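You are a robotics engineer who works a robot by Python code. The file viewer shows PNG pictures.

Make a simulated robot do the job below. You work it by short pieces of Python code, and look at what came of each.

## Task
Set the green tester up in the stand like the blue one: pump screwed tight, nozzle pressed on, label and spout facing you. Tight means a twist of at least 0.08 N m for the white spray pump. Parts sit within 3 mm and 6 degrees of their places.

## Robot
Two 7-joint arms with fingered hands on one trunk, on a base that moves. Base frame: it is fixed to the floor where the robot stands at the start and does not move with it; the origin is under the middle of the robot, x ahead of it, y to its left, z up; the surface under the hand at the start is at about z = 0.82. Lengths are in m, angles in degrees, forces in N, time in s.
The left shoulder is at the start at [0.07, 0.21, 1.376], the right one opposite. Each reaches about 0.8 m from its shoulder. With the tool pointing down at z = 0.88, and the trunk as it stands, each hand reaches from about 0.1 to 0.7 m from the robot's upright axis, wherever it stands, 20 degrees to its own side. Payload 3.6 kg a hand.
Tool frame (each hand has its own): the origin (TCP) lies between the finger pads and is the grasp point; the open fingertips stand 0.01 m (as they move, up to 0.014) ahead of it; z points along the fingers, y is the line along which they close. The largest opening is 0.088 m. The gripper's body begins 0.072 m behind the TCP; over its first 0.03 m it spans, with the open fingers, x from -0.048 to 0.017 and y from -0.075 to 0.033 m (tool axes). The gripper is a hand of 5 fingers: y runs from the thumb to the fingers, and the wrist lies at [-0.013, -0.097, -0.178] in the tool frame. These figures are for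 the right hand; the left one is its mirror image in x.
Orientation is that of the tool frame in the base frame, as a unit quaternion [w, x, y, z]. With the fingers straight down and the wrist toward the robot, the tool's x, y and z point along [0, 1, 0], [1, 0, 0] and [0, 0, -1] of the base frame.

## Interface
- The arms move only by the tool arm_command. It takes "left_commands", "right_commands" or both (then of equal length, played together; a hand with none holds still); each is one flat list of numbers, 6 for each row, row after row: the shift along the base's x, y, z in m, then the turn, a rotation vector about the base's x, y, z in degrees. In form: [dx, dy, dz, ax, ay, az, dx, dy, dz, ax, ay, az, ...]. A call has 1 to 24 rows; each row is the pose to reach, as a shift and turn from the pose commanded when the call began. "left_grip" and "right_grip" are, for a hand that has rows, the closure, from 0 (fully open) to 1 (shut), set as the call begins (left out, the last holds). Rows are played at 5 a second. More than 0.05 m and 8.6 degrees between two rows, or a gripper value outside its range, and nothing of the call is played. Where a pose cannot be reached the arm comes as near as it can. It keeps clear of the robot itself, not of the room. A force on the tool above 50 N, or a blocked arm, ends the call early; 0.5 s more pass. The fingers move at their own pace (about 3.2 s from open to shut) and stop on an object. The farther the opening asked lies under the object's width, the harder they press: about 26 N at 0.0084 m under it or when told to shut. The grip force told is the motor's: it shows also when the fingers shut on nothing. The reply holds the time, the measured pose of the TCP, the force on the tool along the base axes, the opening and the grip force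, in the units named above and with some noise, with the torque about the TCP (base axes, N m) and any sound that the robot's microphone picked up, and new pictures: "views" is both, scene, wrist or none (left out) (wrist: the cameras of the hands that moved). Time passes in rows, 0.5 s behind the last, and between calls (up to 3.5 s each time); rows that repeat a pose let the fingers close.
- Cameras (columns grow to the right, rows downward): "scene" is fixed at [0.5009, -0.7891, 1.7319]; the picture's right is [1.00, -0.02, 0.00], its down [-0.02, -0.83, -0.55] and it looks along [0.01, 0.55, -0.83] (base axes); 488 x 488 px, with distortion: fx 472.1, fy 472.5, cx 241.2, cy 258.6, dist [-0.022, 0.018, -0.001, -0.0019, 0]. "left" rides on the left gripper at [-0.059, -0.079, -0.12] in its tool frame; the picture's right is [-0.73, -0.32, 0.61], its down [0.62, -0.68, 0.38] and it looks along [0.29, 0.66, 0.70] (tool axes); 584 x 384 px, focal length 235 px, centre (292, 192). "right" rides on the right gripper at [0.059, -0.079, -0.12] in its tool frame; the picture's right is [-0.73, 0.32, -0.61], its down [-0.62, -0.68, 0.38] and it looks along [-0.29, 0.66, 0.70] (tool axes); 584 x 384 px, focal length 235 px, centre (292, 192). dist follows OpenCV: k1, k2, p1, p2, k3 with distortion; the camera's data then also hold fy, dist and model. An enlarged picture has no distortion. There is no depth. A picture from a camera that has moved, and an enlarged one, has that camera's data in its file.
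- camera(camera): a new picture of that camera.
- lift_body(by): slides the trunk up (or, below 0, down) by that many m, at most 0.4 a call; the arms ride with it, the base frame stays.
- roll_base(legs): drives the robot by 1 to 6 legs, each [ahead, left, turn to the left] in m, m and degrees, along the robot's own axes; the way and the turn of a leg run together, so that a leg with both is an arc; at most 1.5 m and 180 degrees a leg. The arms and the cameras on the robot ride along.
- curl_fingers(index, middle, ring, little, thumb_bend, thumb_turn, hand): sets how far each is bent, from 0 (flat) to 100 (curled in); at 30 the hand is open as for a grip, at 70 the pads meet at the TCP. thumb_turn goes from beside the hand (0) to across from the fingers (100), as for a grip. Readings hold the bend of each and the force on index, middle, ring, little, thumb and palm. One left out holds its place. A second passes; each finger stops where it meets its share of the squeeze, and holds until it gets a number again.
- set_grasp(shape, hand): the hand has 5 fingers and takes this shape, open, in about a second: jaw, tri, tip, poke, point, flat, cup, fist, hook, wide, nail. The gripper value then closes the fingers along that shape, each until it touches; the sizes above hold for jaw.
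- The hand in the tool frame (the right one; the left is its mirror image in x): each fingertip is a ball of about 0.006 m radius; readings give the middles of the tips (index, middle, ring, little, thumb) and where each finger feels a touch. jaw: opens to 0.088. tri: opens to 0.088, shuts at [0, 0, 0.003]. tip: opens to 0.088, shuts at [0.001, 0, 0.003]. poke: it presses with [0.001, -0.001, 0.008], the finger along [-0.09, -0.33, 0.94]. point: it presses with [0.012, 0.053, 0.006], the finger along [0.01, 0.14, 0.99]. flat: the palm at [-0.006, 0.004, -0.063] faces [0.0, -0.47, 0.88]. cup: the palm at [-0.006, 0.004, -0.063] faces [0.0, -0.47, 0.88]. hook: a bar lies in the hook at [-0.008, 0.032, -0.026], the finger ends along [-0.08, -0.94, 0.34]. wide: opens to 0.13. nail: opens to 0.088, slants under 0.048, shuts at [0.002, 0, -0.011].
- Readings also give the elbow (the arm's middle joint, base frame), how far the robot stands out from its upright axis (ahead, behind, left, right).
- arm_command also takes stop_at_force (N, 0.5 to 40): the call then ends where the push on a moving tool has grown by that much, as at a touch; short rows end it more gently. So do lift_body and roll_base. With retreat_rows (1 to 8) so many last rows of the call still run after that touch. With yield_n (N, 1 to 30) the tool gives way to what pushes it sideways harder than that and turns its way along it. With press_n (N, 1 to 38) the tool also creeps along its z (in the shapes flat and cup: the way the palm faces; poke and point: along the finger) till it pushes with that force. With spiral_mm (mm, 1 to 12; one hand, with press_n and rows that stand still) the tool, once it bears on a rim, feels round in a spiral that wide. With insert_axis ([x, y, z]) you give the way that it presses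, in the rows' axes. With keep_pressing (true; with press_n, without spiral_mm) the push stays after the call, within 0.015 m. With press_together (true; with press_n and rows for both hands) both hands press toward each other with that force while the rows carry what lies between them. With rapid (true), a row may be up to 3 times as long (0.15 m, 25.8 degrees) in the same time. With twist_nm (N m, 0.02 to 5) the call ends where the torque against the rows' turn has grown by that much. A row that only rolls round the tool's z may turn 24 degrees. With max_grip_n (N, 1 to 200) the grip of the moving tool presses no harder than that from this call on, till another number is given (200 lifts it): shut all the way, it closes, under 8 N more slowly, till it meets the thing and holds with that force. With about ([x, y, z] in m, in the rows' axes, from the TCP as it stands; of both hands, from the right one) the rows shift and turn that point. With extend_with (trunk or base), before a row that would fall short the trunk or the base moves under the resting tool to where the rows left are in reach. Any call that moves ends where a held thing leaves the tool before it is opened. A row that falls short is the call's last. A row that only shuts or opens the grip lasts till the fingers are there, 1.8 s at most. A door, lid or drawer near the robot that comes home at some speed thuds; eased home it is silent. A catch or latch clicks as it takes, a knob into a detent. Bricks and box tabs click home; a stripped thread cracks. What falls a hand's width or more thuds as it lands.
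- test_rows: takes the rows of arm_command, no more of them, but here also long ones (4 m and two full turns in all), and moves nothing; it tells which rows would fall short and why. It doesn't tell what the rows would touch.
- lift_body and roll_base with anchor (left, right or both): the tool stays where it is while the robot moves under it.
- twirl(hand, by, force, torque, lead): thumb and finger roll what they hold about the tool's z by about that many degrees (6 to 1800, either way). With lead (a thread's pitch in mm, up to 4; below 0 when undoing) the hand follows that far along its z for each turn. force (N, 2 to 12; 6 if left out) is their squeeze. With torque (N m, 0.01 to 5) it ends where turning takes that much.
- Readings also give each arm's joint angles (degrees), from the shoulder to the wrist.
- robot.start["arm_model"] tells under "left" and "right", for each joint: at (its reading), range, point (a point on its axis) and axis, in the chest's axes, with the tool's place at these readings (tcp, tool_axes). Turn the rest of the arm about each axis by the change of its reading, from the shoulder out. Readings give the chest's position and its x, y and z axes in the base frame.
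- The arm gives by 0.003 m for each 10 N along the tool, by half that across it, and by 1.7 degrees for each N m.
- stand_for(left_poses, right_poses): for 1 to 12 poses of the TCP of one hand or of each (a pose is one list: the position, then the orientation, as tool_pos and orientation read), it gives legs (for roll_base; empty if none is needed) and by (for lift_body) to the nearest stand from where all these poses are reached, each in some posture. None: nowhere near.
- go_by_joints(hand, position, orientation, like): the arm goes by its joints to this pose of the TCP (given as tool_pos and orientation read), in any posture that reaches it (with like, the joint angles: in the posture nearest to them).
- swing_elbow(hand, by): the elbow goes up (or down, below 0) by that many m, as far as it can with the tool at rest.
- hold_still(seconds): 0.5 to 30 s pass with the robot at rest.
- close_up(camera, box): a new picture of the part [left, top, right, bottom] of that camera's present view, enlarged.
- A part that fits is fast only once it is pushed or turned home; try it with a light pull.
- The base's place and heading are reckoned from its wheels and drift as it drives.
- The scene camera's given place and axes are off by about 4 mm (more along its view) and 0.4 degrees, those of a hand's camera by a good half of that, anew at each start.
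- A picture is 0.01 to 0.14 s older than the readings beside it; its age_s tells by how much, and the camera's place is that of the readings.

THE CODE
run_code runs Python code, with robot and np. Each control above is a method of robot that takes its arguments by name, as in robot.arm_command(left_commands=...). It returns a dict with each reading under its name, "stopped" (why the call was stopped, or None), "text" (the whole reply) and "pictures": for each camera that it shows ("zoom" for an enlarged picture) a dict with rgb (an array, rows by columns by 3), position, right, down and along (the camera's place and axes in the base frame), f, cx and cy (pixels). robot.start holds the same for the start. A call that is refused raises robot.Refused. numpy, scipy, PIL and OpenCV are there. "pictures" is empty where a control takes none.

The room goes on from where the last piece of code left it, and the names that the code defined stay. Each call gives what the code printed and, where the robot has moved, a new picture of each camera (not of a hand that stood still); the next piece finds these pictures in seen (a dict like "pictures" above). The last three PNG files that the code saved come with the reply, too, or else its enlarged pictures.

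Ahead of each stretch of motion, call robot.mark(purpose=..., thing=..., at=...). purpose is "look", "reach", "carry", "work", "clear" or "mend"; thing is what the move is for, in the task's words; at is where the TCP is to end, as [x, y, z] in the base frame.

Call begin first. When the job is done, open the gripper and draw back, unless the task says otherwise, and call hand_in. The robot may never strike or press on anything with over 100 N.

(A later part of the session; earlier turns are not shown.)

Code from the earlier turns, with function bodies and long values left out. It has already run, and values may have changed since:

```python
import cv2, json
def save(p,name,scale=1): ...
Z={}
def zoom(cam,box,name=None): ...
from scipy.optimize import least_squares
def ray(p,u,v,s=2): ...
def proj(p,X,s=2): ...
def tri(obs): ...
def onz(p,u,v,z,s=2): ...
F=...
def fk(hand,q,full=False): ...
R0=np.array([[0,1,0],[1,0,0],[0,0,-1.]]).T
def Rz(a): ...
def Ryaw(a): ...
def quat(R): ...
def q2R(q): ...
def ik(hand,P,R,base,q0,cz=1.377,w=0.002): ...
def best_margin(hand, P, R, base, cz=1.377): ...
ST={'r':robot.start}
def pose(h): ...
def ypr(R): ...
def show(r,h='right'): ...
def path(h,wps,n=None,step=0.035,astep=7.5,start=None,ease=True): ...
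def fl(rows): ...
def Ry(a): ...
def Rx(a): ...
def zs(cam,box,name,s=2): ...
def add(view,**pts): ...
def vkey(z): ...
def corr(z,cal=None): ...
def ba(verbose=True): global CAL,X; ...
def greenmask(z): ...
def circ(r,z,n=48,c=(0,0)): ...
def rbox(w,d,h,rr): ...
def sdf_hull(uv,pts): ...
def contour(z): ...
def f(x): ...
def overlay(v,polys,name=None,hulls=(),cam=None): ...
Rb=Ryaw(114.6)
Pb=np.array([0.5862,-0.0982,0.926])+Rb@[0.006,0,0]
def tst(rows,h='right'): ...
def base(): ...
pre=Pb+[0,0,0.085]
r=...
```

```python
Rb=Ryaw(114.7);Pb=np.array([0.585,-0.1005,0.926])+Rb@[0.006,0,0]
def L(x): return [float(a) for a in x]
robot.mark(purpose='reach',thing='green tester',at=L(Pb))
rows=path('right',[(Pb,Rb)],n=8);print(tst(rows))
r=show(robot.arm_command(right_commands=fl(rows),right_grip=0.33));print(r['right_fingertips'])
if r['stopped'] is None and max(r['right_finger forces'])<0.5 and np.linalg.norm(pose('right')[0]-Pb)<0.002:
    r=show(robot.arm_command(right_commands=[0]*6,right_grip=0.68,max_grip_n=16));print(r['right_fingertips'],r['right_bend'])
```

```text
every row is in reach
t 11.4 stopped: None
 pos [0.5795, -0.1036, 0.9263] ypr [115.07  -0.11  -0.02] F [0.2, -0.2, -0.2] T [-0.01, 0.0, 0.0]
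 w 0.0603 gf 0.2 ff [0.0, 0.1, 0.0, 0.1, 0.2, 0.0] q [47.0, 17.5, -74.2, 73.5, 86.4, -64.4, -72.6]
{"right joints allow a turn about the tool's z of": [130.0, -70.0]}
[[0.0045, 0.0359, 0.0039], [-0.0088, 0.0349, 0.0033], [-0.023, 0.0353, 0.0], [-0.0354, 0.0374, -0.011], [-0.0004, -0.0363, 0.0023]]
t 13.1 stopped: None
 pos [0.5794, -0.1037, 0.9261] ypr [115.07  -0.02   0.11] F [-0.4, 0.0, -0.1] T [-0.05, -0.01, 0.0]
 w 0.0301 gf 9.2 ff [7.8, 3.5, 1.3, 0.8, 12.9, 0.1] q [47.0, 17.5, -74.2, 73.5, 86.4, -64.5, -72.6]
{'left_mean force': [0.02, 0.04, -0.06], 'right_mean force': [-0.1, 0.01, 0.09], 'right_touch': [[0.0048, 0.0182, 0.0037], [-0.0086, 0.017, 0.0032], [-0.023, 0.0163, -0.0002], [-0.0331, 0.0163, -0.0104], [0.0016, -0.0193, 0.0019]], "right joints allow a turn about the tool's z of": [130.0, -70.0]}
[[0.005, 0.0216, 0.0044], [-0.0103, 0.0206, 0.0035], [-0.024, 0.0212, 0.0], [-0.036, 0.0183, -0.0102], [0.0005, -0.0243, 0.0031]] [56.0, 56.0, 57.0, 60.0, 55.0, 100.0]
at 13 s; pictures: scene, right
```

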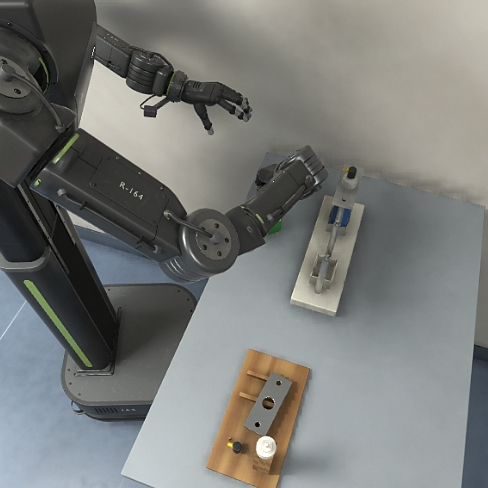

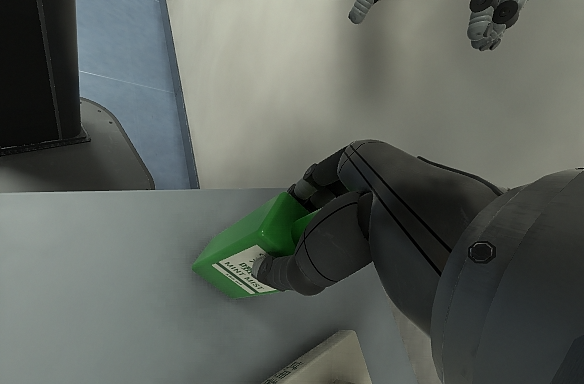

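```python
CP=(X['pk_FL']+X['pk_FR']+X['pk_BL']+X['pk_BR']+X['shN']+X['shF'])/6;print(CP)
YS=-20.85;Rs_=Ryaw(YS)
Pov=np.array([CP[0],CP[1],0.995])+Rs_@[0.006,0.001,0]
rows=path('right',[([0.579,-0.108,0.96],Ryaw(110)),([0.585,-0.18,0.998],Ryaw(45)),([0.635,-0.221,1.0],Ryaw(-12)),(Pov,Rs_)],step=0.025,astep=7.8)
t=tst(rows);print(len(rows),t)
if t.startswith('every') and len(rows)<=24:
    robot.mark(purpose='carry',thing='green tester',at=L([Pov[0],Pov[1],0.951]))
    r=show(robot.arm_command(right_commands=fl(rows)));print(r.get('right_touch'))
    zs('right',[165,170,335,320],'r3');zs('left',[400,45,560,180],'l3');zs('scene',[285,205,380,300],'s3');
```

```text
[ 0.6945 -0.2502  0.9045]
23 every row is in reach
t 18.3 stopped: None
 pos [0.6965, -0.2441, 0.9968] ypr [-20.94   0.22  -0.12] F [-0.2, 0.1, -2.5] T [-0.01, 0.04, -0.02]
 w 0.0313 gf 9.9 ff [5.7, 2.5, 1.1, 0.0, 9.1, 0.0] q [72.4, 30.3, -104.0, 95.5, 33.1, -74.4, 103.7]
{'right_touch': [[0.006, 0.018, 0.0036], [-0.0087, 0.0166, 0.0043], [-0.022, 0.0164, 0.0005], None, [0.0, -0.0212, 0.0029]], "right joints allow a turn about the tool's z of": [80.0, -60.0]}
[[0.006, 0.018, 0.0036], [-0.0087, 0.0166, 0.0043], [-0.022, 0.0164, 0.0005], None, [0.0, -0.0212, 0.0029]]
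at 18 s; pictures: scene, right, r3.png, l3.png, s3.png
```

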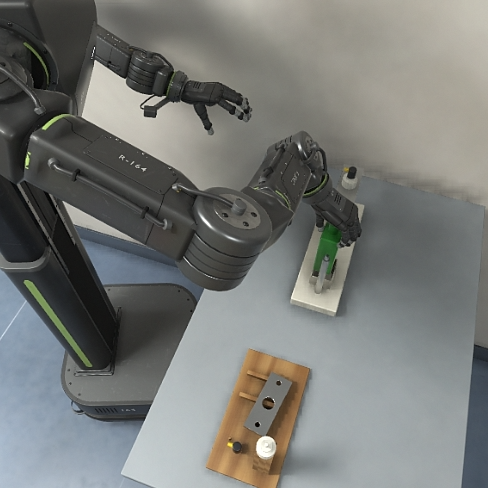

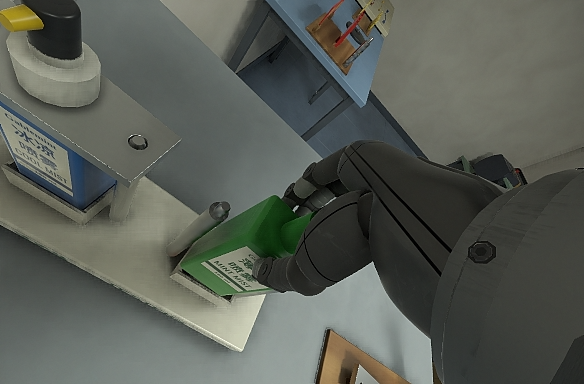

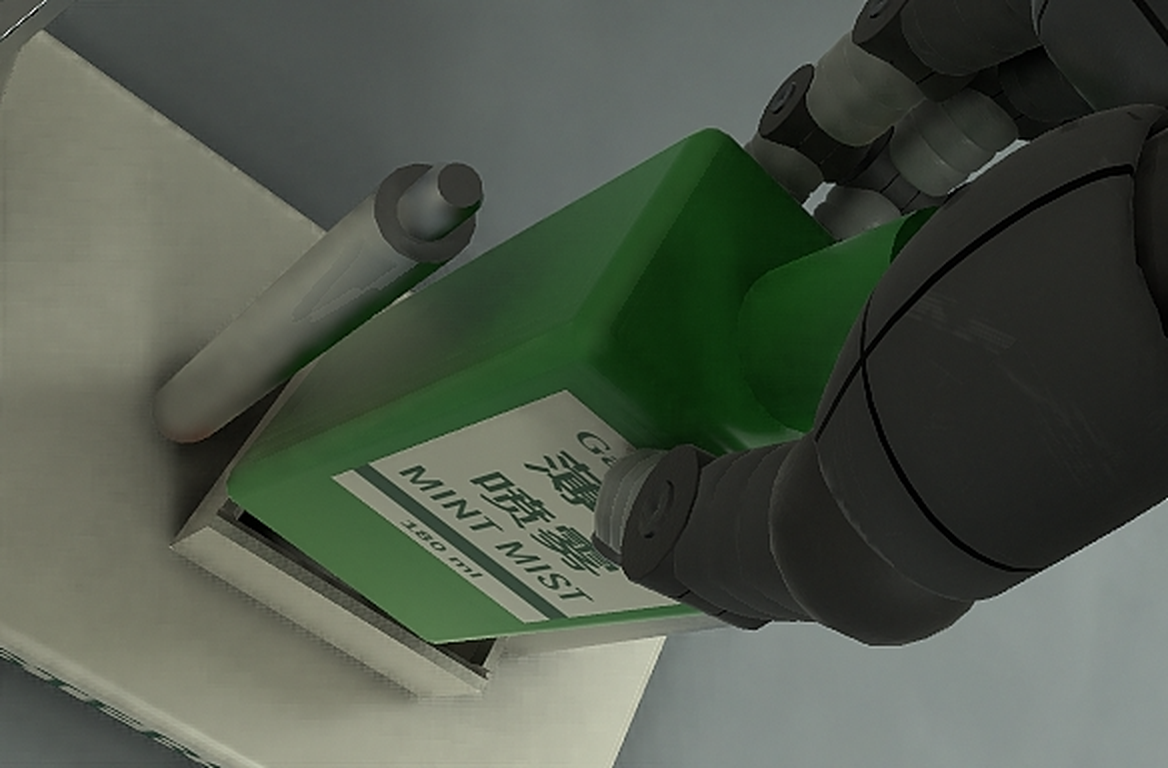

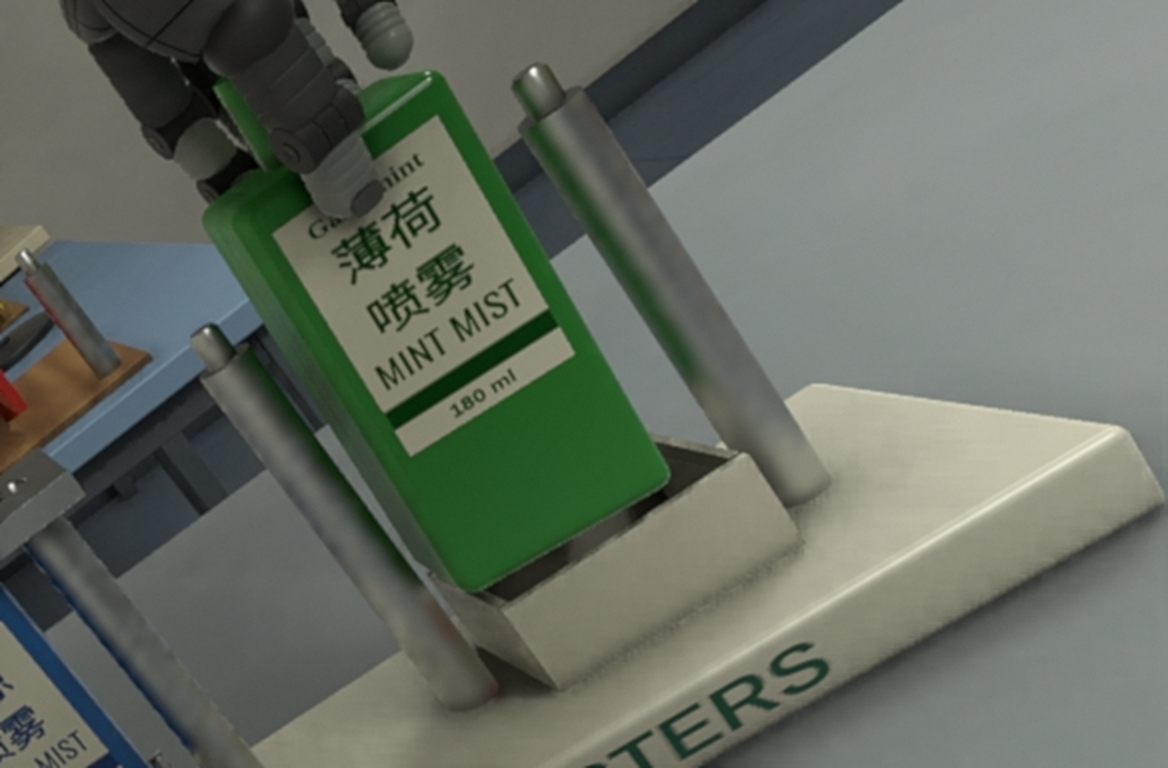

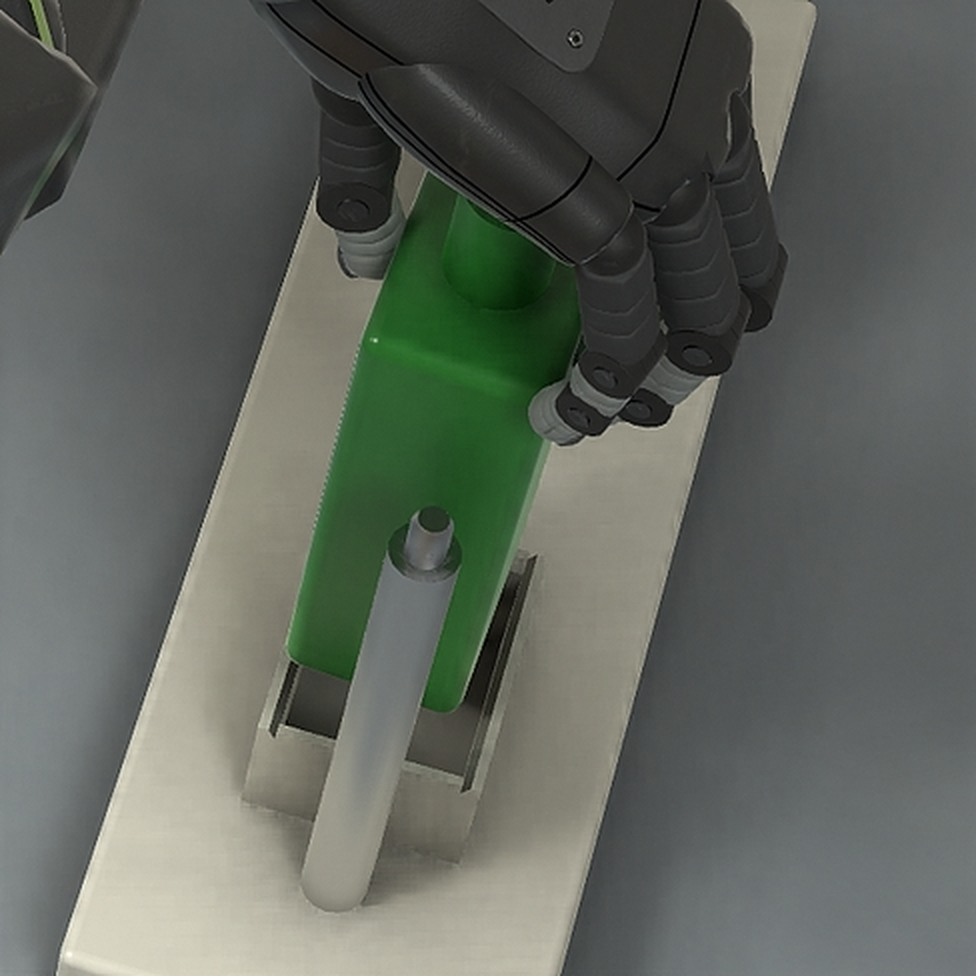

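```python
add('r3',pinF=(459,184),shF=(425,213),pk_FL=(170,546),h_TL=(567,391),h_BL=(331,476),h_BR=(524,623))
add('l3',pinN=(527,75),pinF=(202,333),shN=(551,108),shF=(224,361),pk_FL=(502,611),pk_FR=(748,452),pk_FRb=(803,541),base_FR=(1116,429),base_BR=(815,384),h_TL=(272,234),h_BL=(410,456),h_BR=(575,354))
ba(['pinN','pinF','shN','shF','pk_FL','pk_FR','pk_BL','pk_BR','h_TL','h_BL','h_BR','neck'])
def fitbottle(vs,x0):
    CT={v:contour(Z[v]) for v in vs};CC={v:corr(v) for v in vs}
    body0=rbox(.0514,.0375,.125,.0033);neck0=np.r_[circ(.0102,.125),circ(.0102,.152)]
    def mk(x):
        B=Rz(x[3])@Ry(x[4])@Rx(x[5]);return body0@B.T+x[:3]/1000,neck0@B.T+x[:3]/1000
    def f(x):
        body,neck=mk(x)
        return np.concatenate([np.minimum(sdf_hull(proj(CC[v],body),CT[v]),sdf_hull(proj(CC[v],neck),CT[v])) for v in vs])
    s=least_squares(f,x0,loss='cauchy',f_scale=4);s=least_squares(f,s.x,loss='cauchy',f_scale=1.5);print(s.x,np.median(abs(s.fun)))
    return s.x,mk(s.x)
xb,hs=fitbottle(['r3','l3','s3'],np.array([694.5,-250,887,69.15,0,0]))
CP=(X['pk_FL']+X['pk_FR']+X['pk_BL']+X['pk_BR']+X['shN']+X['shF'])/6;print(CP)
print(ST['r']['right_fingertips'])
overlay('s3',[],hulls=hs)
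```

```text
scene [-2.1  3.4  5.7] [0.04 0.2  0.15]
right [2.2 2.2 1.3] [ 0.11 -0.16  0.11]
left [-0.1  1.4 -0.1] [-0.16 -0.11 -0.15]
drift [-0.6  0.4 -0.5] []
('left', 0.0) [-0.3  0.1 -0.2] [-0.01 -0.04  0.02]
('left', 3.9) [ 0.1 -0.2  0.5] [-0.04 -0.05 -0.08]
('left', 9.4) [ 0.1  0.1 -0.1] [0.02 0.04 0.01]
('left', 18.3) [ 0.1 -0.  -0.1] [0.02 0.03 0.03]
('right', 0.0) [0.2 0.  0.1] [0.02 0.03 0.04]
('right', 3.9) [-0.2 -0.  -0.2] [-0.03 -0.13  0.02]
('right', 9.4) [ 0.2 -0.1 -0.1] [-0.03 -0.01 -0.02]
('right', 18.3) [-0.2  0.1  0.3] [ 0.05  0.08 -0.02]
neck      [ 0.5847 -0.101   0.9699] [0.3 0.4 1.1] [1.6, 2.6, 0.9, 1.9, 2.4, 1.8]
pinN      [ 0.6779 -0.2908  0.9805] [0.4 0.4 1.2] [1.2, 1.8, 0.4, 3.2, 0.9, 0.8]
pinF      [ 0.7093 -0.2089  0.9807] [0.4 0.4 1.2] [1.9, 1.5, 2.2, 1.1, 1.5, 5.6, 1.3]
shN       [ 0.6779 -0.2912  0.9703] [0.4 0.4 1.2] [1.1, 0.8, 1.7, 1.0, 1.4]
shF       [ 0.7094 -0.2092  0.9703] [0.4 0.4 1.2] [1.2, 2.1, 0.5, 0.9, 0.5]
pk_FL     [ 0.6824 -0.2128  0.8741] [0.4 0.4 1.2] [1.7, 1.6, 3.2, 2.0, 1.8, 1.9, 33.7, 1.8]
pk_FR     [ 0.661  -0.2703  0.8743] [0.4 0.4 1.2] [1.7, 1.2, 0.5, 0.7, 4.5, 0.8, 0.7]
pk_BL     [ 0.7261 -0.2299  0.874 ] [0.5 0.4 1.3] [1.6, 1.8, 0.5, 0.6, 1.0, 1.5]
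pk_BR     [ 0.7047 -0.2871  0.8739] [0.5 0.5 1.3] [1.0, 3.1, 3.0, 3.9]
h_TL      [ 0.6832 -0.2216  0.9941] [0.4 0.5 1.3] [0.2, 0.4]
h_BL      [ 0.6851 -0.2184  0.924 ] [0.4 0.4 1.3] [0.1, 0.1]
h_BR      [ 0.6688 -0.2547  0.9216] [0.5 0.5 1.3] [1.2, 1.5]
[ 695.0024 -242.5678  877.8603   64.514    -2.8782    0.0381] 13.81110846237435
[ 0.6936 -0.2501  0.9062]
[[0.0056, 0.021, 0.0027], [-0.0092, 0.021, 0.0043], [-0.024, 0.0212, 0.0], [-0.0358, 0.0159, -0.0103], [0.0008, -0.0254, 0.0023]]
at 18 s; pictures: ov_s3.png
```

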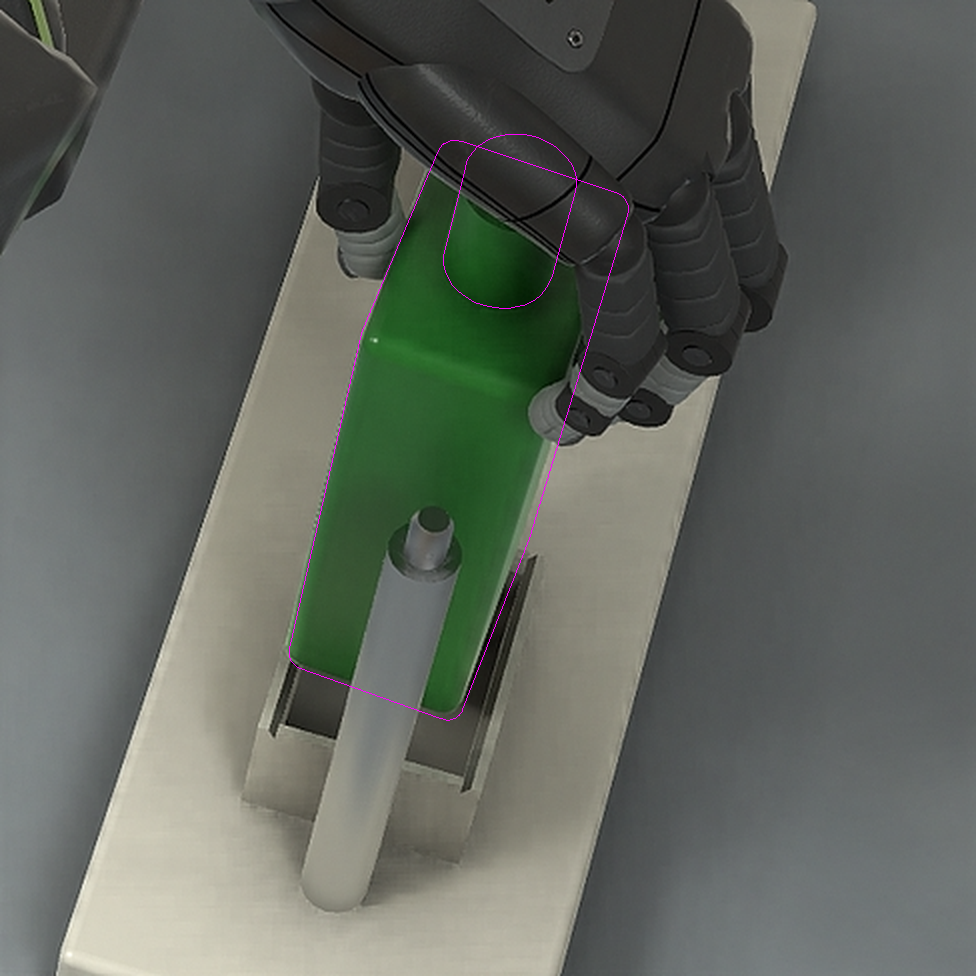

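```python
F['pk_FL']=[o for o in F['pk_FL'] if o[0]!='r3'];ba([])
z=zoom('right',[165,170,335,320])
a=cv2.cvtColor(np.asarray(z['rgb']).astype(np.uint8),cv2.COLOR_RGB2GRAY).astype(np.float32);b=cv2.cvtColor(np.asarray(Z['r3']['rgb']).astype(np.uint8),cv2.COLOR_RGB2GRAY).astype(np.float32)
print(cv2.phaseCorrelate(a[190:320,160:295],b[190:320,160:295]))
LAB={'h_TL':[0.02,0.019,0.1155],'h_BL':[0.02,0.019,0.0455],'h_BR':[-0.02,0.019,0.0455]}
obs=[(o,LAB[k]) for k in LAB for o in F[k]]+[(('l3',438,115),[-0.02,0.019,0.1155])]
sil={'s3':np.array([[289,640],[315,520],[345,400],[325,673],[440,711],[480,650]]),'l3':np.array([[560,543],[640,500],[620,395],[480,160]]),'r3':np.array([[300,555],[400,625],[560,208],[660,155],[520,635]])}
CC={v:corr(v) for v in ['r3','l3','s3']};body0=rbox(.052,.038,.125,.0033)
def Bm(x): return Rz(x[3])@Ry(x[4])@Rx(x[5])
def f(x):
    B=Bm(x);c=x[:3]/1000
    return np.concatenate([proj(CC[o[0]],B@p+c)-o[1:] for o,p in obs]+[0.5*sdf_hull(proj(CC[v],body0@B.T+c),sil[v]) for v in sil])
s=least_squares(f,xb,loss='soft_l1');xb=s.x;print(xb,s.fun.round(1))
CP=(X['pk_FL']+X['pk_FR']+X['pk_BL']+X['pk_BR']+X['shN']+X['shF'])/6;print(CP)
```

```text
scene [-3.5  2.2  3.5] [-0.09  0.28  0.18]
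right [2.1 1.8 0.2] [-0.04 -0.09  0.08]
left [0.1 1.8 0.3] [-0.16 -0.04 -0.14]
drift [-0.3  0.6 -0.8] []
('left', 0.0) [-0.3  0.1 -0.2] [-0.01 -0.04  0.03]
('left', 3.9) [ 0.1 -0.2  0.5] [-0.04 -0.04 -0.1 ]
('left', 9.4) [ 0.1  0.2 -0.1] [0.01 0.04 0.01]
('left', 18.3) [ 0.1 -0.  -0.1] [0.01 0.03 0.03]
('right', 0.0) [0.1 0.  0.1] [0.03 0.04 0.02]
('right', 3.9) [-0.1  0.  -0.1] [-0.02 -0.04  0.01]
('right', 9.4) [ 0.1 -0.1 -0. ] [-0.01 -0.01 -0.01]
('right', 18.3) [-0.1  0.   0. ] [-0.  0. -0.]
((0.49049452689594375, 0.49235607089477185), 0.9966554968118341)
[ 694.6233 -241.554   876.827    65.8416   -3.2576    0.1357] [-0.1 -0.   0.6 -1.  -0.6 -0.2 -0.5  0.3  0.5 -1.  -0.7  0.3 -0.1 -0.9 -1.3 -0.4 -1.4 -0.6 -1.1 -0.2 -2.2 -1.3 -3.1 -6.6  0.9 -0.  -0.6 -2.3 -0.8]
[ 0.6943 -0.2507  0.9048]
at 18 s; pictures: 063_zoom.png
```

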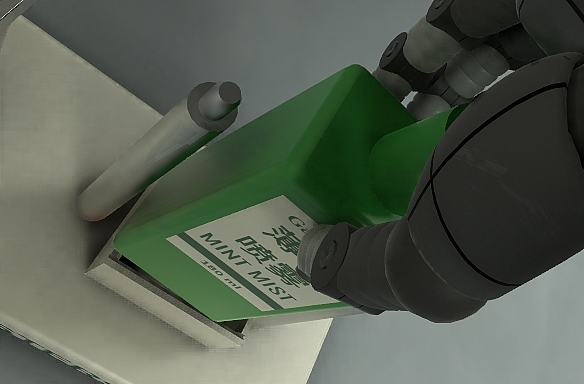

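```python
P,R=pose('right');B=Bm(xb);c=xb[:3]/1000
D=Rz(69.1)@B.T
def tcp_for(cnew): return np.array(cnew)+D@(P-c)
Rn=D@R
rows=np.r_[path('right',[(tcp_for([CP[0],CP[1],0.878]),Rn)],n=4)]
rows=np.r_[rows,[rows[-1]+[0,0,-dz,0,0,0] for dz in [0.002,0.005,0.009,0.014,0.019,0.024,0.029,0.033,0.036,0.038]]]
print(tst(rows),ypr(Rn))
robot.mark(purpose='carry',thing='green tester',at=L(P+rows[-1,:3]))
r=show(robot.arm_command(right_commands=fl(rows),stop_at_force=4));print(r.get('right_touch'),P+rows[-1,:3])
zs('right',[165,170,335,320],'r4');zs('left',[400,45,560,180],'l4');zs('scene',[285,205,380,300],'s4');
```

```text
every row is in reach [-17.6955   0.2714  -3.3839]
t 21.5 stopped: None
 pos [0.6992, -0.2466, 0.9605] ypr [-17.99   0.27  -3.49] F [-1.3, 0.6, 2.4] T [0.0, 0.0, -0.02]
 w 0.0314 gf 9.7 ff [5.9, 2.4, 1.0, 0.0, 9.6, 0.0] q [69.2, 27.3, -105.4, 89.0, 30.8, -71.4, 100.1]
{'right_touch': [[0.0063, 0.0179, 0.0028], [-0.0094, 0.0166, 0.0031], [-0.0221, 0.0162, 0.0003], None, [-0.0004, -0.021, 0.0028]], "right joints allow a turn about the tool's z of": [70.0, -60.0]}
[[0.0063, 0.0179, 0.0028], [-0.0094, 0.0166, 0.0031], [-0.0221, 0.0162, 0.0003], None, [-0.0004, -0.021, 0.0028]] [ 0.6985 -0.2466  0.9599]
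at 22 s; pictures: scene, right, r4.png, l4.png, s4.png
```

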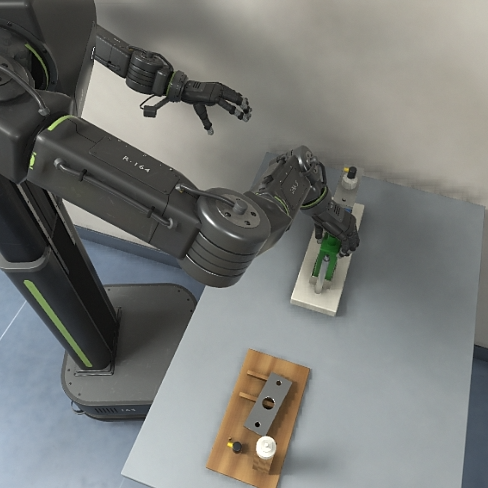

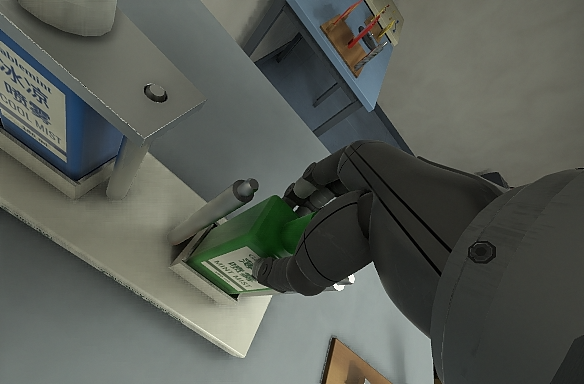

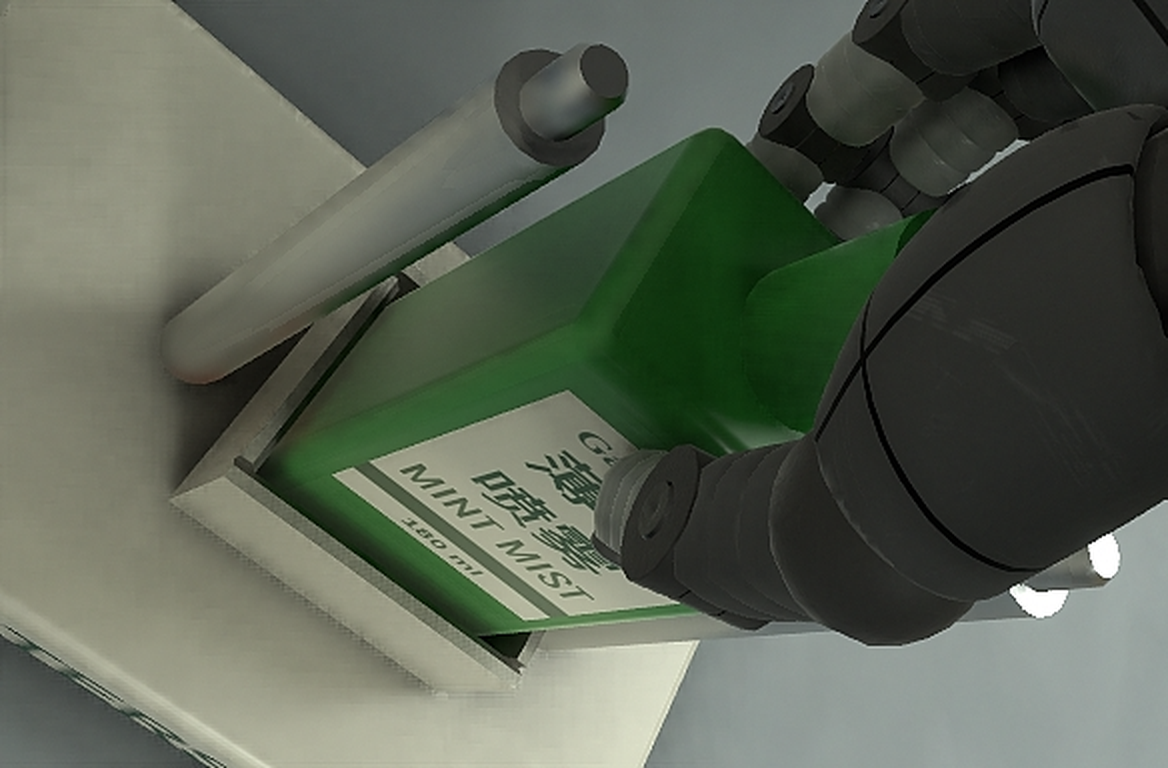

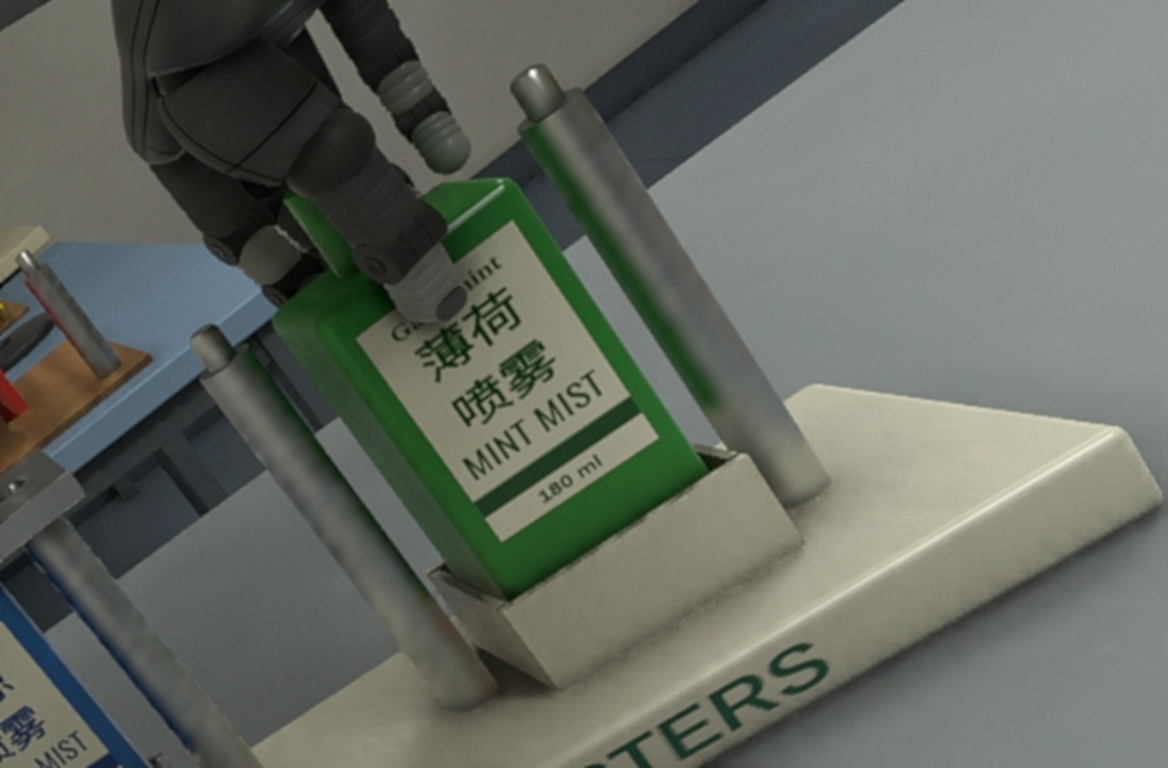

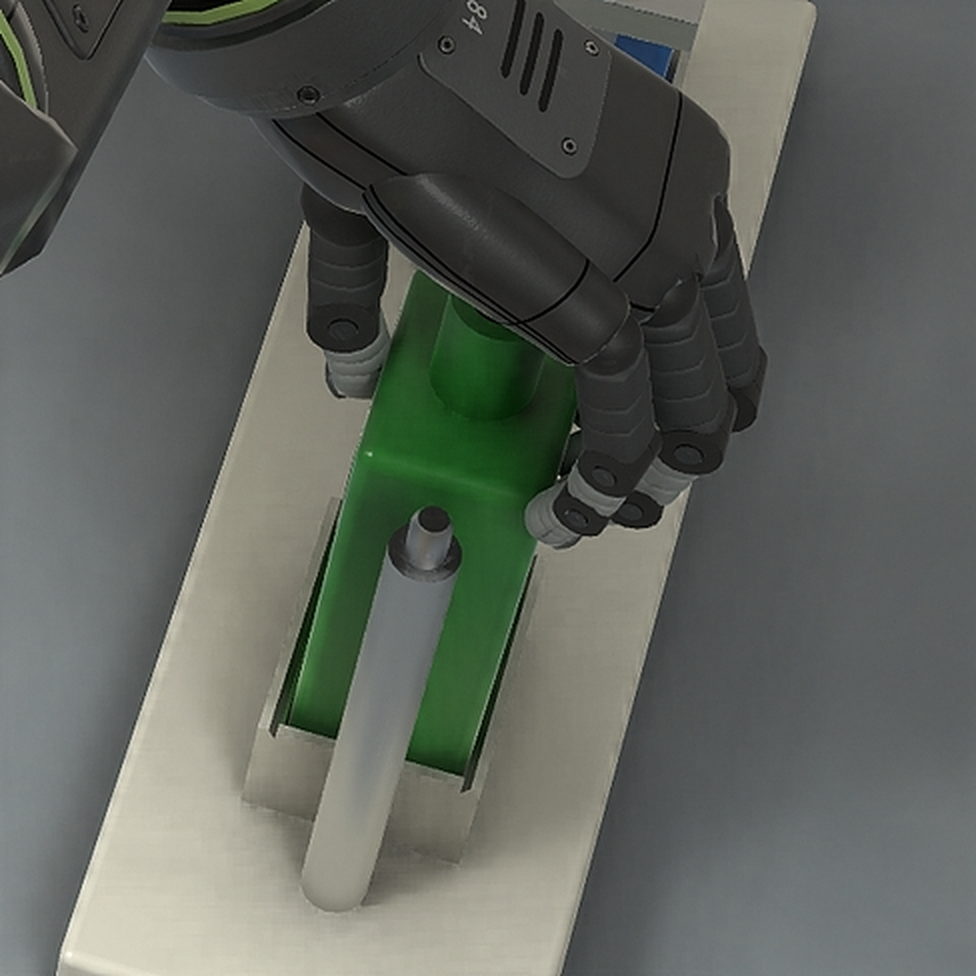

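```python
add('r4',pinF=(603,71),shF=(550,108));ba(['pinF','pinN','pl_h0','pl_h1','pl_h2'])
P,R=pose('right')
d=X['pl_h1']-X['pl_h2'];ypl=np.degrees(np.arctan2(d[1],d[0]))-90;Rp=Ryaw(ypl);cpl=(X['pl_h1']+X['pl_h2'])/2
Pp=cpl+Rp@[0.009,0,0.0025];print(ypl,Pp)
rows=path('right',[(P+[0,0,0.03],R),(P+[-0.012,-0.02,0.066],Ryaw(-19)),([0.61,-0.41,1.0],Ryaw(-25)),(Pp+[0,0,0.05],Rp)],step=0.03)
t=tst(rows);print(len(rows),t)
if t.startswith('every'):
    robot.mark(purpose='clear',thing='green tester',at=L(P+[0,0,0.066]))
    r=show(robot.arm_command(right_commands=[0]*6,right_grip=0.32))
    if max(r['right_finger forces'])<0.5:
        robot.mark(purpose='reach',thing='plate of the stand',at=L(Pp))
        r=show(robot.arm_command(right_commands=fl(rows)));print(r['right_elbow'])
```

```text
scene [-3.4  2.4  3.4] [-0.08  0.27  0.18]
right [2.2 1.8 0.3] [-0.03 -0.11  0.08]
left [0.1 1.9 0.4] [-0.17 -0.04 -0.13]
drift [-0.3  0.6 -0.8] []
('left', 0.0) [-0.3  0.1 -0.2] [-0.   -0.04  0.02]
('left', 3.9) [ 0.1 -0.2  0.5] [-0.04 -0.04 -0.09]
('left', 9.4) [ 0.1  0.2 -0.1] [0.01 0.04 0.01]
('left', 18.3) [ 0.1  0.  -0.1] [0.01 0.04 0.03]
('right', 0.0) [0.1 0.  0.1] [0.03 0.04 0.01]
('right', 3.9) [-0.1  0.  -0.1] [-0.02 -0.04  0.01]
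('right', 9.4) [ 0.1 -0.1 -0. ] [-0.01 -0.01 -0.01]
('right', 18.3) [-0.2 -0.  -0. ] [ 0.   -0.02 -0.  ]
('right', 21.5) [0.2 0.1 0.1] [-0.01  0.02 -0.  ]
pinN      [ 0.6785 -0.2912  0.9793] [0.4 0.4 1.2] [1.2, 1.6, 0.8, 3.2, 0.8, 0.7]
pinF      [ 0.7099 -0.2091  0.9795] [0.4 0.4 1.2] [1.2, 1.1, 1.6, 0.7, 1.6, 1.4, 1.2, 1.0]
pl_h1     [ 0.5796 -0.4922  0.8471] [0.5 0.5 1.3] [0.8, 0.5, 0.6]
pl_h2     [ 0.5353 -0.5683  0.8472] [0.6 0.6 1.4] [0.8, 0.8, 0.7]
pl_h0     [ 0.5574 -0.5302  0.8469] [0.6 0.6 1.4] [1.0, 0.8, 1.1]
-30.22342011275775 [ 0.562  -0.5225  0.8447]
15 every row is in reach
t 22.9 stopped: None
 pos [0.7004, -0.2475, 0.959] ypr [-17.92   0.34  -3.58] F [-0.1, -0.4, 1.1] T [-0.03, 0.04, 0.0]
 w 0.0617 gf 0.0 ff [0.0, 0.0, 0.1, 0.0, 0.0, 0.0] q [69.1, 27.3, -105.4, 88.7, 30.8, -71.2, 100.0]
{'left_mean force': [0.17, 0.19, -0.32], 'right_mean force': [-0.21, -0.08, 1.13], "right joints allow a turn about the tool's z of": [70.0, -60.0]}
t 27.0 stopped: None
 pos [0.5621, -0.5231, 0.8909] ypr [-30.15   0.04   0.16] F [0.2, 0.2, 0.0] T [0.03, -0.01, 0.0]
 w 0.062 gf 0.0 ff [0.0, 0.0, 0.0, 0.0, 0.0, 0.0] q [61.0, 68.0, -117.1, 101.8, 6.9, -48.6, 118.9]
{"right joints allow a turn about the tool's z of": [100.0, -340.0]}
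[0.3305, -0.6123, 1.2975]
at 27 s; pictures: scene, right
```

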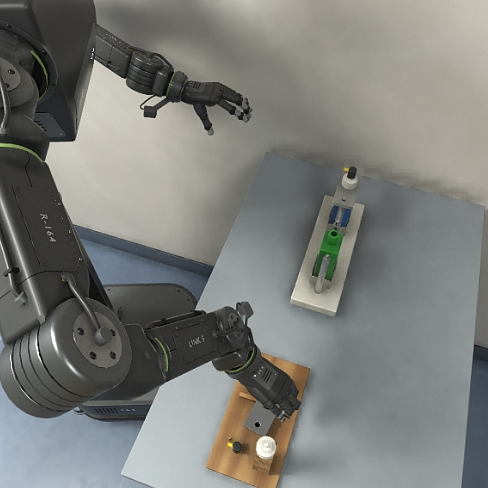

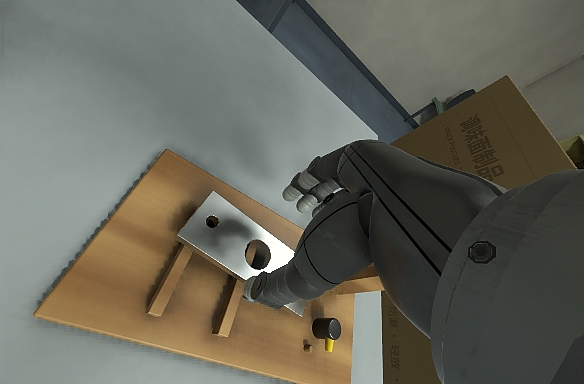

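```python
zs('right',[135,180,355,360],'r5');zs('right',[275,300,372,364],'r5_noz');zs('scene',[285,205,380,300],'s5');
```

```text
at 27 s; pictures: r5.png, r5_noz.png, s5.png
```

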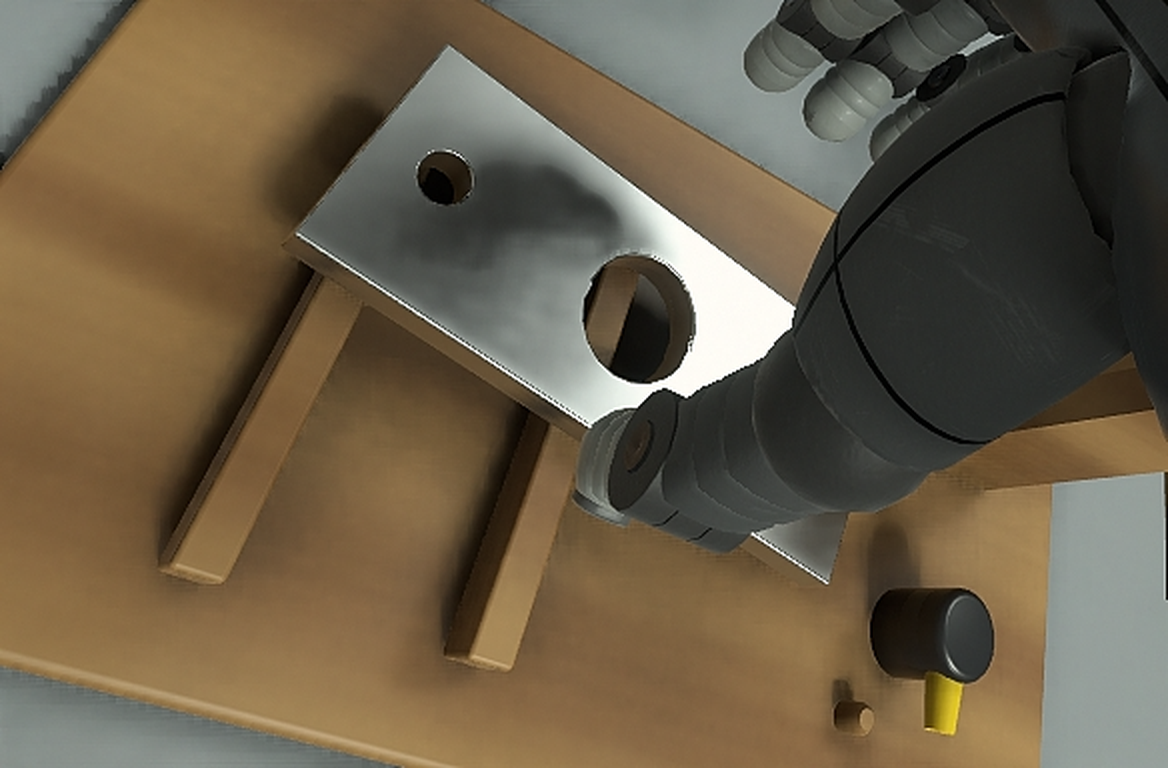

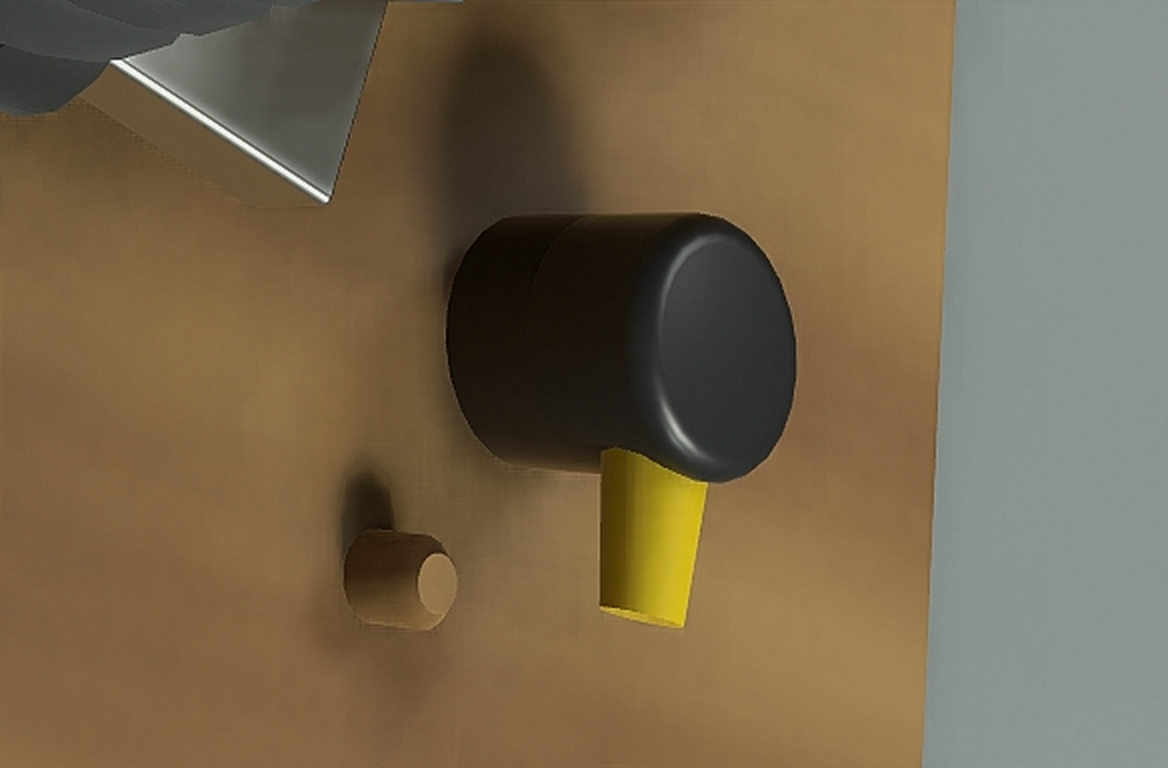

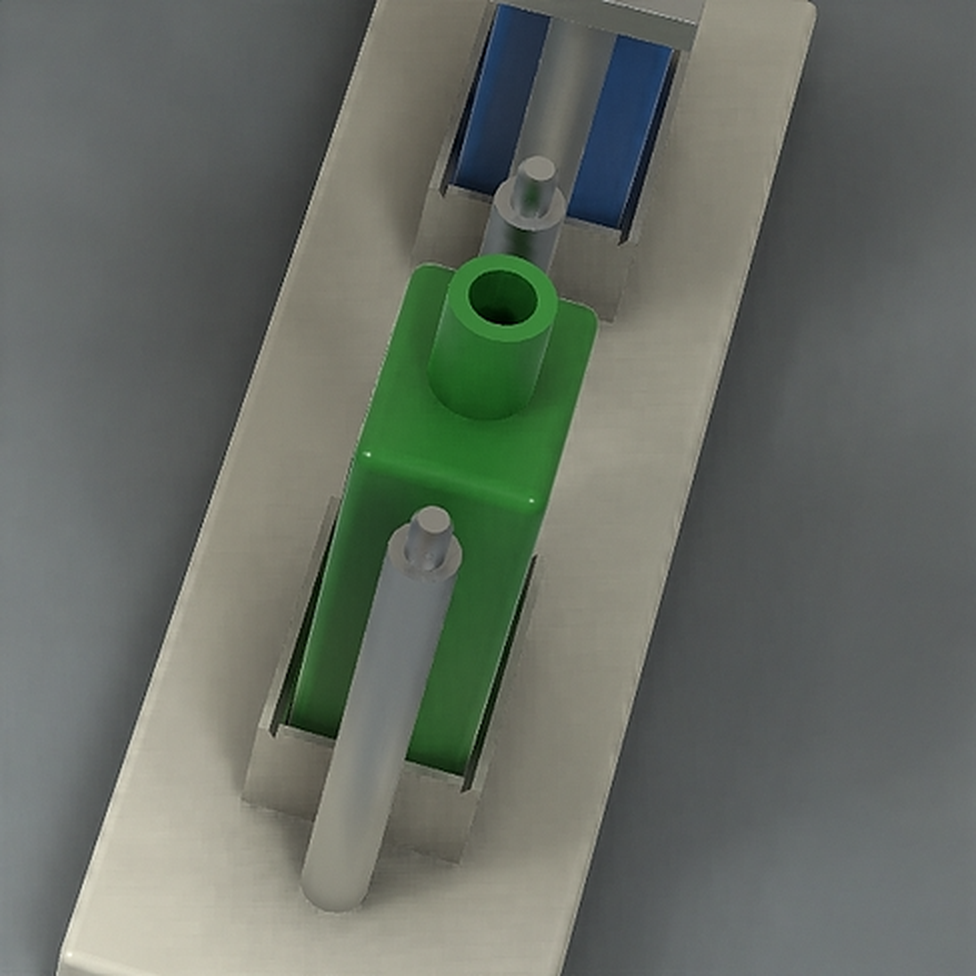

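```python
zs('left',[395,48,495,118],'l5');
```

```text
at 27 s; pictures: l5.png
```

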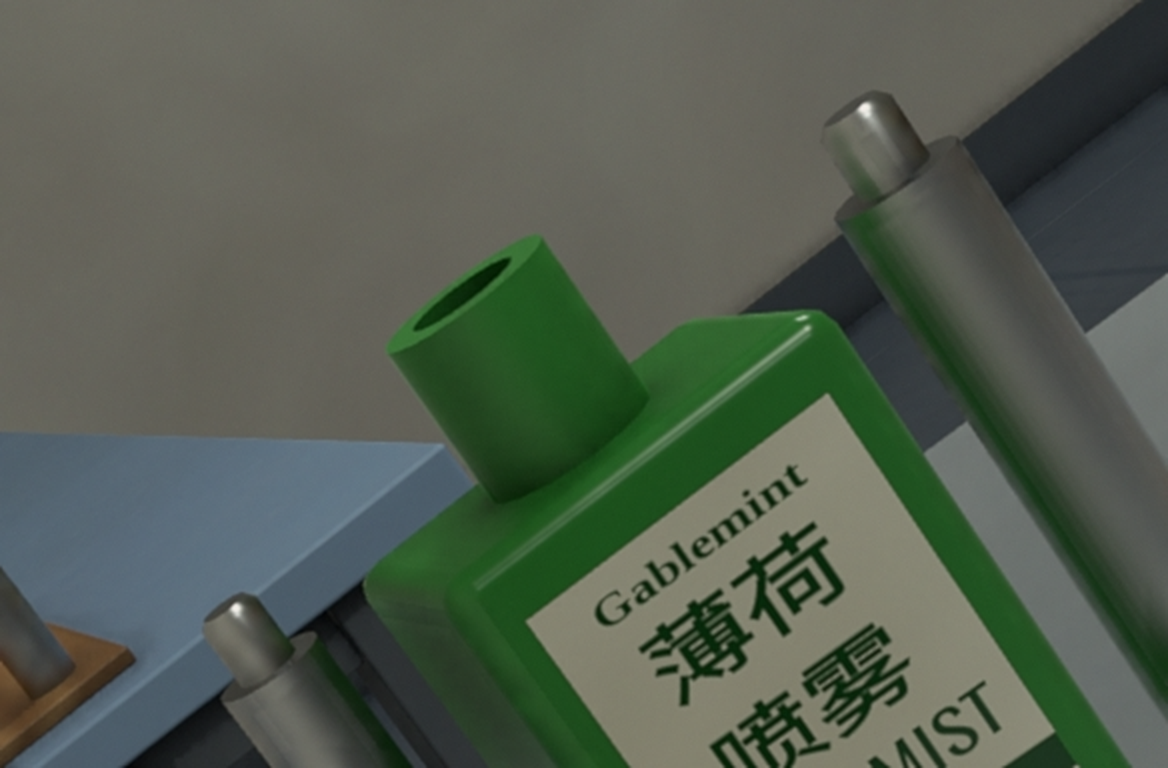

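```python
add('r5',pl_h1=(445,177),pl_h0=(639,317),pl_c1=(295,233),pl_c2=(448,44),pl_c3=(830,583))
add('r5_noz',noz=(722,349),peg=(437,585),nspout=(642,617))
add('s5',neck2=(503,297),pinN=(433,520),pinF=(538,168))
add('l5',neck2=(463,294),pinN=(850,111),pinF=(226,608),shN=(897,180),shF=(269,667))
ba(['pinF','pinN','shN','shF','neck2','pl_h0','pl_h1','pl_h2','pl_c1','pl_c2','pl_c3','noz','nspout','peg','rail1','rail2','stem'])
d=X['pl_h1']-X['pl_h2'];ypl=np.degrees(np.arctan2(d[1],d[0]))-90;Rp=Ryaw(ypl);cpl=(X['pl_h1']+X['pl_h2'])/2;print(ypl,cpl,np.linalg.norm(d))
def plate_polys(c,B,th=0.008):
    rc=np.array([[.058,.022,0],[-.058,.022,0],[-.058,-.022,0],[.058,-.022,0],[.058,.022,0]])
    return [p@B.T+c for p in [rc,rc-[0,0,th],circ(.0125,0),circ(.0052,0,c=(.044,0)),circ(.0052,0,c=(-.044,0)),circ(.0125,-th)]]
c5=corr('r5')
for uv in [(470,655),(548,425),(511,665),(572,480)]: print(Rp.T@(onz(c5,*uv,X['rail2'][2]+0.0005)-cpl))
overlay('r5',plate_polys(cpl,Rz(ypl+90)))
print(ST['r']['right_fingertips'])
```

```text
scene [-3.4  2.1  2.2] [-0.1   0.26  0.24]
right [ 2.3  1.5 -0.4] [-0.09 -0.09  0.1 ]
left [-0.3  1.9  0.2] [-0.2   0.03 -0.09]
drift [-0.3  0.8 -1.1] []
('left', 0.0) [-0.3  0.  -0.1] [ 0.   -0.07  0.02]
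('left', 3.9) [ 0.1 -0.3  0.6] [-0.02 -0.05 -0.11]
('left', 9.4) [ 0.   0.1 -0.1] [ 0.03  0.03 -0.01]
('left', 18.3) [ 0.  -0.1 -0.1] [0.02 0.02 0.01]
('left', 27.0) [ 0.2  0.3 -0.1] [-0.06  0.06  0.06]
('right', 0.0) [0.1 0.1 0.1] [0.02 0.03 0.  ]
('right', 3.9) [-0.   0.1 -0.1] [-0.05 -0.03 -0.01]
('right', 9.4) [ 0.1 -0.1  0. ] [ 0.01 -0.01 -0.01]
('right', 18.3) [-0.2  0.   0. ] [-0.   -0.01  0.  ]
('right', 21.5) [0.2 0.2 0.1] [-0.02  0.02 -0.  ]
('right', 27.0) [-0.1 -0.3 -0. ] [ 0.03 -0.01  0.03]
pinN      [ 0.6785 -0.2914  0.9794] [0.3 0.4 1.2] [0.9, 1.7, 0.6, 3.2, 1.2, 1.2, 0.4, 2.3]
pinF      [ 0.71   -0.2092  0.9795] [0.3 0.4 1.2] [1.2, 1.2, 1.7, 0.5, 1.3, 1.3, 1.6, 1.2, 0.4, 1.0]
shN       [ 0.6786 -0.2918  0.9687] [0.3 0.4 1.2] [1.6, 1.6, 2.6, 0.3, 0.8, 2.0]
shF       [ 0.71   -0.2093  0.9688] [0.3 0.4 1.2] [1.8, 1.9, 1.8, 1.0, 0.9, 1.2, 0.5]
pl_h1     [ 0.5791 -0.4927  0.8472] [0.4 0.4 1.3] [1.1, 0.7, 0.7, 0.8]
pl_h2     [ 0.5347 -0.5688  0.8472] [0.5 0.4 1.3] [0.8, 0.7, 0.7]
pl_h0     [ 0.5569 -0.5306  0.8468] [0.5 0.4 1.3] [1.1, 0.9, 0.9, 0.5]
pl_c1     [ 0.5673 -0.4701  0.8469] [0.4 0.4 1.3] [1.4, 0.0, 1.7, 0.4]
pl_c2     [ 0.6047 -0.4921  0.8469] [0.4 0.4 1.3] [0.2, 0.9, 1.4, 0.9]
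pl_c3     [ 0.5089 -0.5699  0.8471] [0.5 0.4 1.3] [1.1, 1.4, 0.6, 0.7]
rail1     [ 0.5193 -0.4678  0.8368] [0.4 0.4 1.3] [0.0, 0.0]
rail2     [ 0.5029 -0.5106  0.8372] [0.5 0.4 1.3] [1.9, 2.6]
noz       [ 0.496  -0.6052  0.8464] [0.5 0.5 1.2] [1.2, 1.3, 0.4]
peg       [ 0.4835 -0.5875  0.8329] [0.5 0.4 1.2] [0.8, 0.7, 0.2]
nspout    [ 0.4802 -0.5994  0.8407] [0.5 0.5 1.2] [0.5, 1.3, 0.4]
stem      [ 0.5414 -0.6312  0.9795] [0.5 0.5 1.3] [0.3, 0.3]
neck2     [ 0.6951 -0.2503  0.993 ] [0.4 0.4 1.2] [0.4, 0.3]
-30.28399867562198 [ 0.5569 -0.5307  0.8472] 0.08812875047992573
[-0.003  -0.0574  0.0094]
[ 0.003  -0.0222  0.0094]
[-0.01   -0.0559  0.0094]
[-0.0056 -0.0278  0.0094]
[[0.0055, 0.036, 0.0039], [-0.0094, 0.0358, 0.0035], [-0.0233, 0.0369, 0.0004], [-0.0361, 0.0389, -0.011], [-0.0005, -0.0366, 0.0026]]
at 27 s; pictures: ov_r5.png
```

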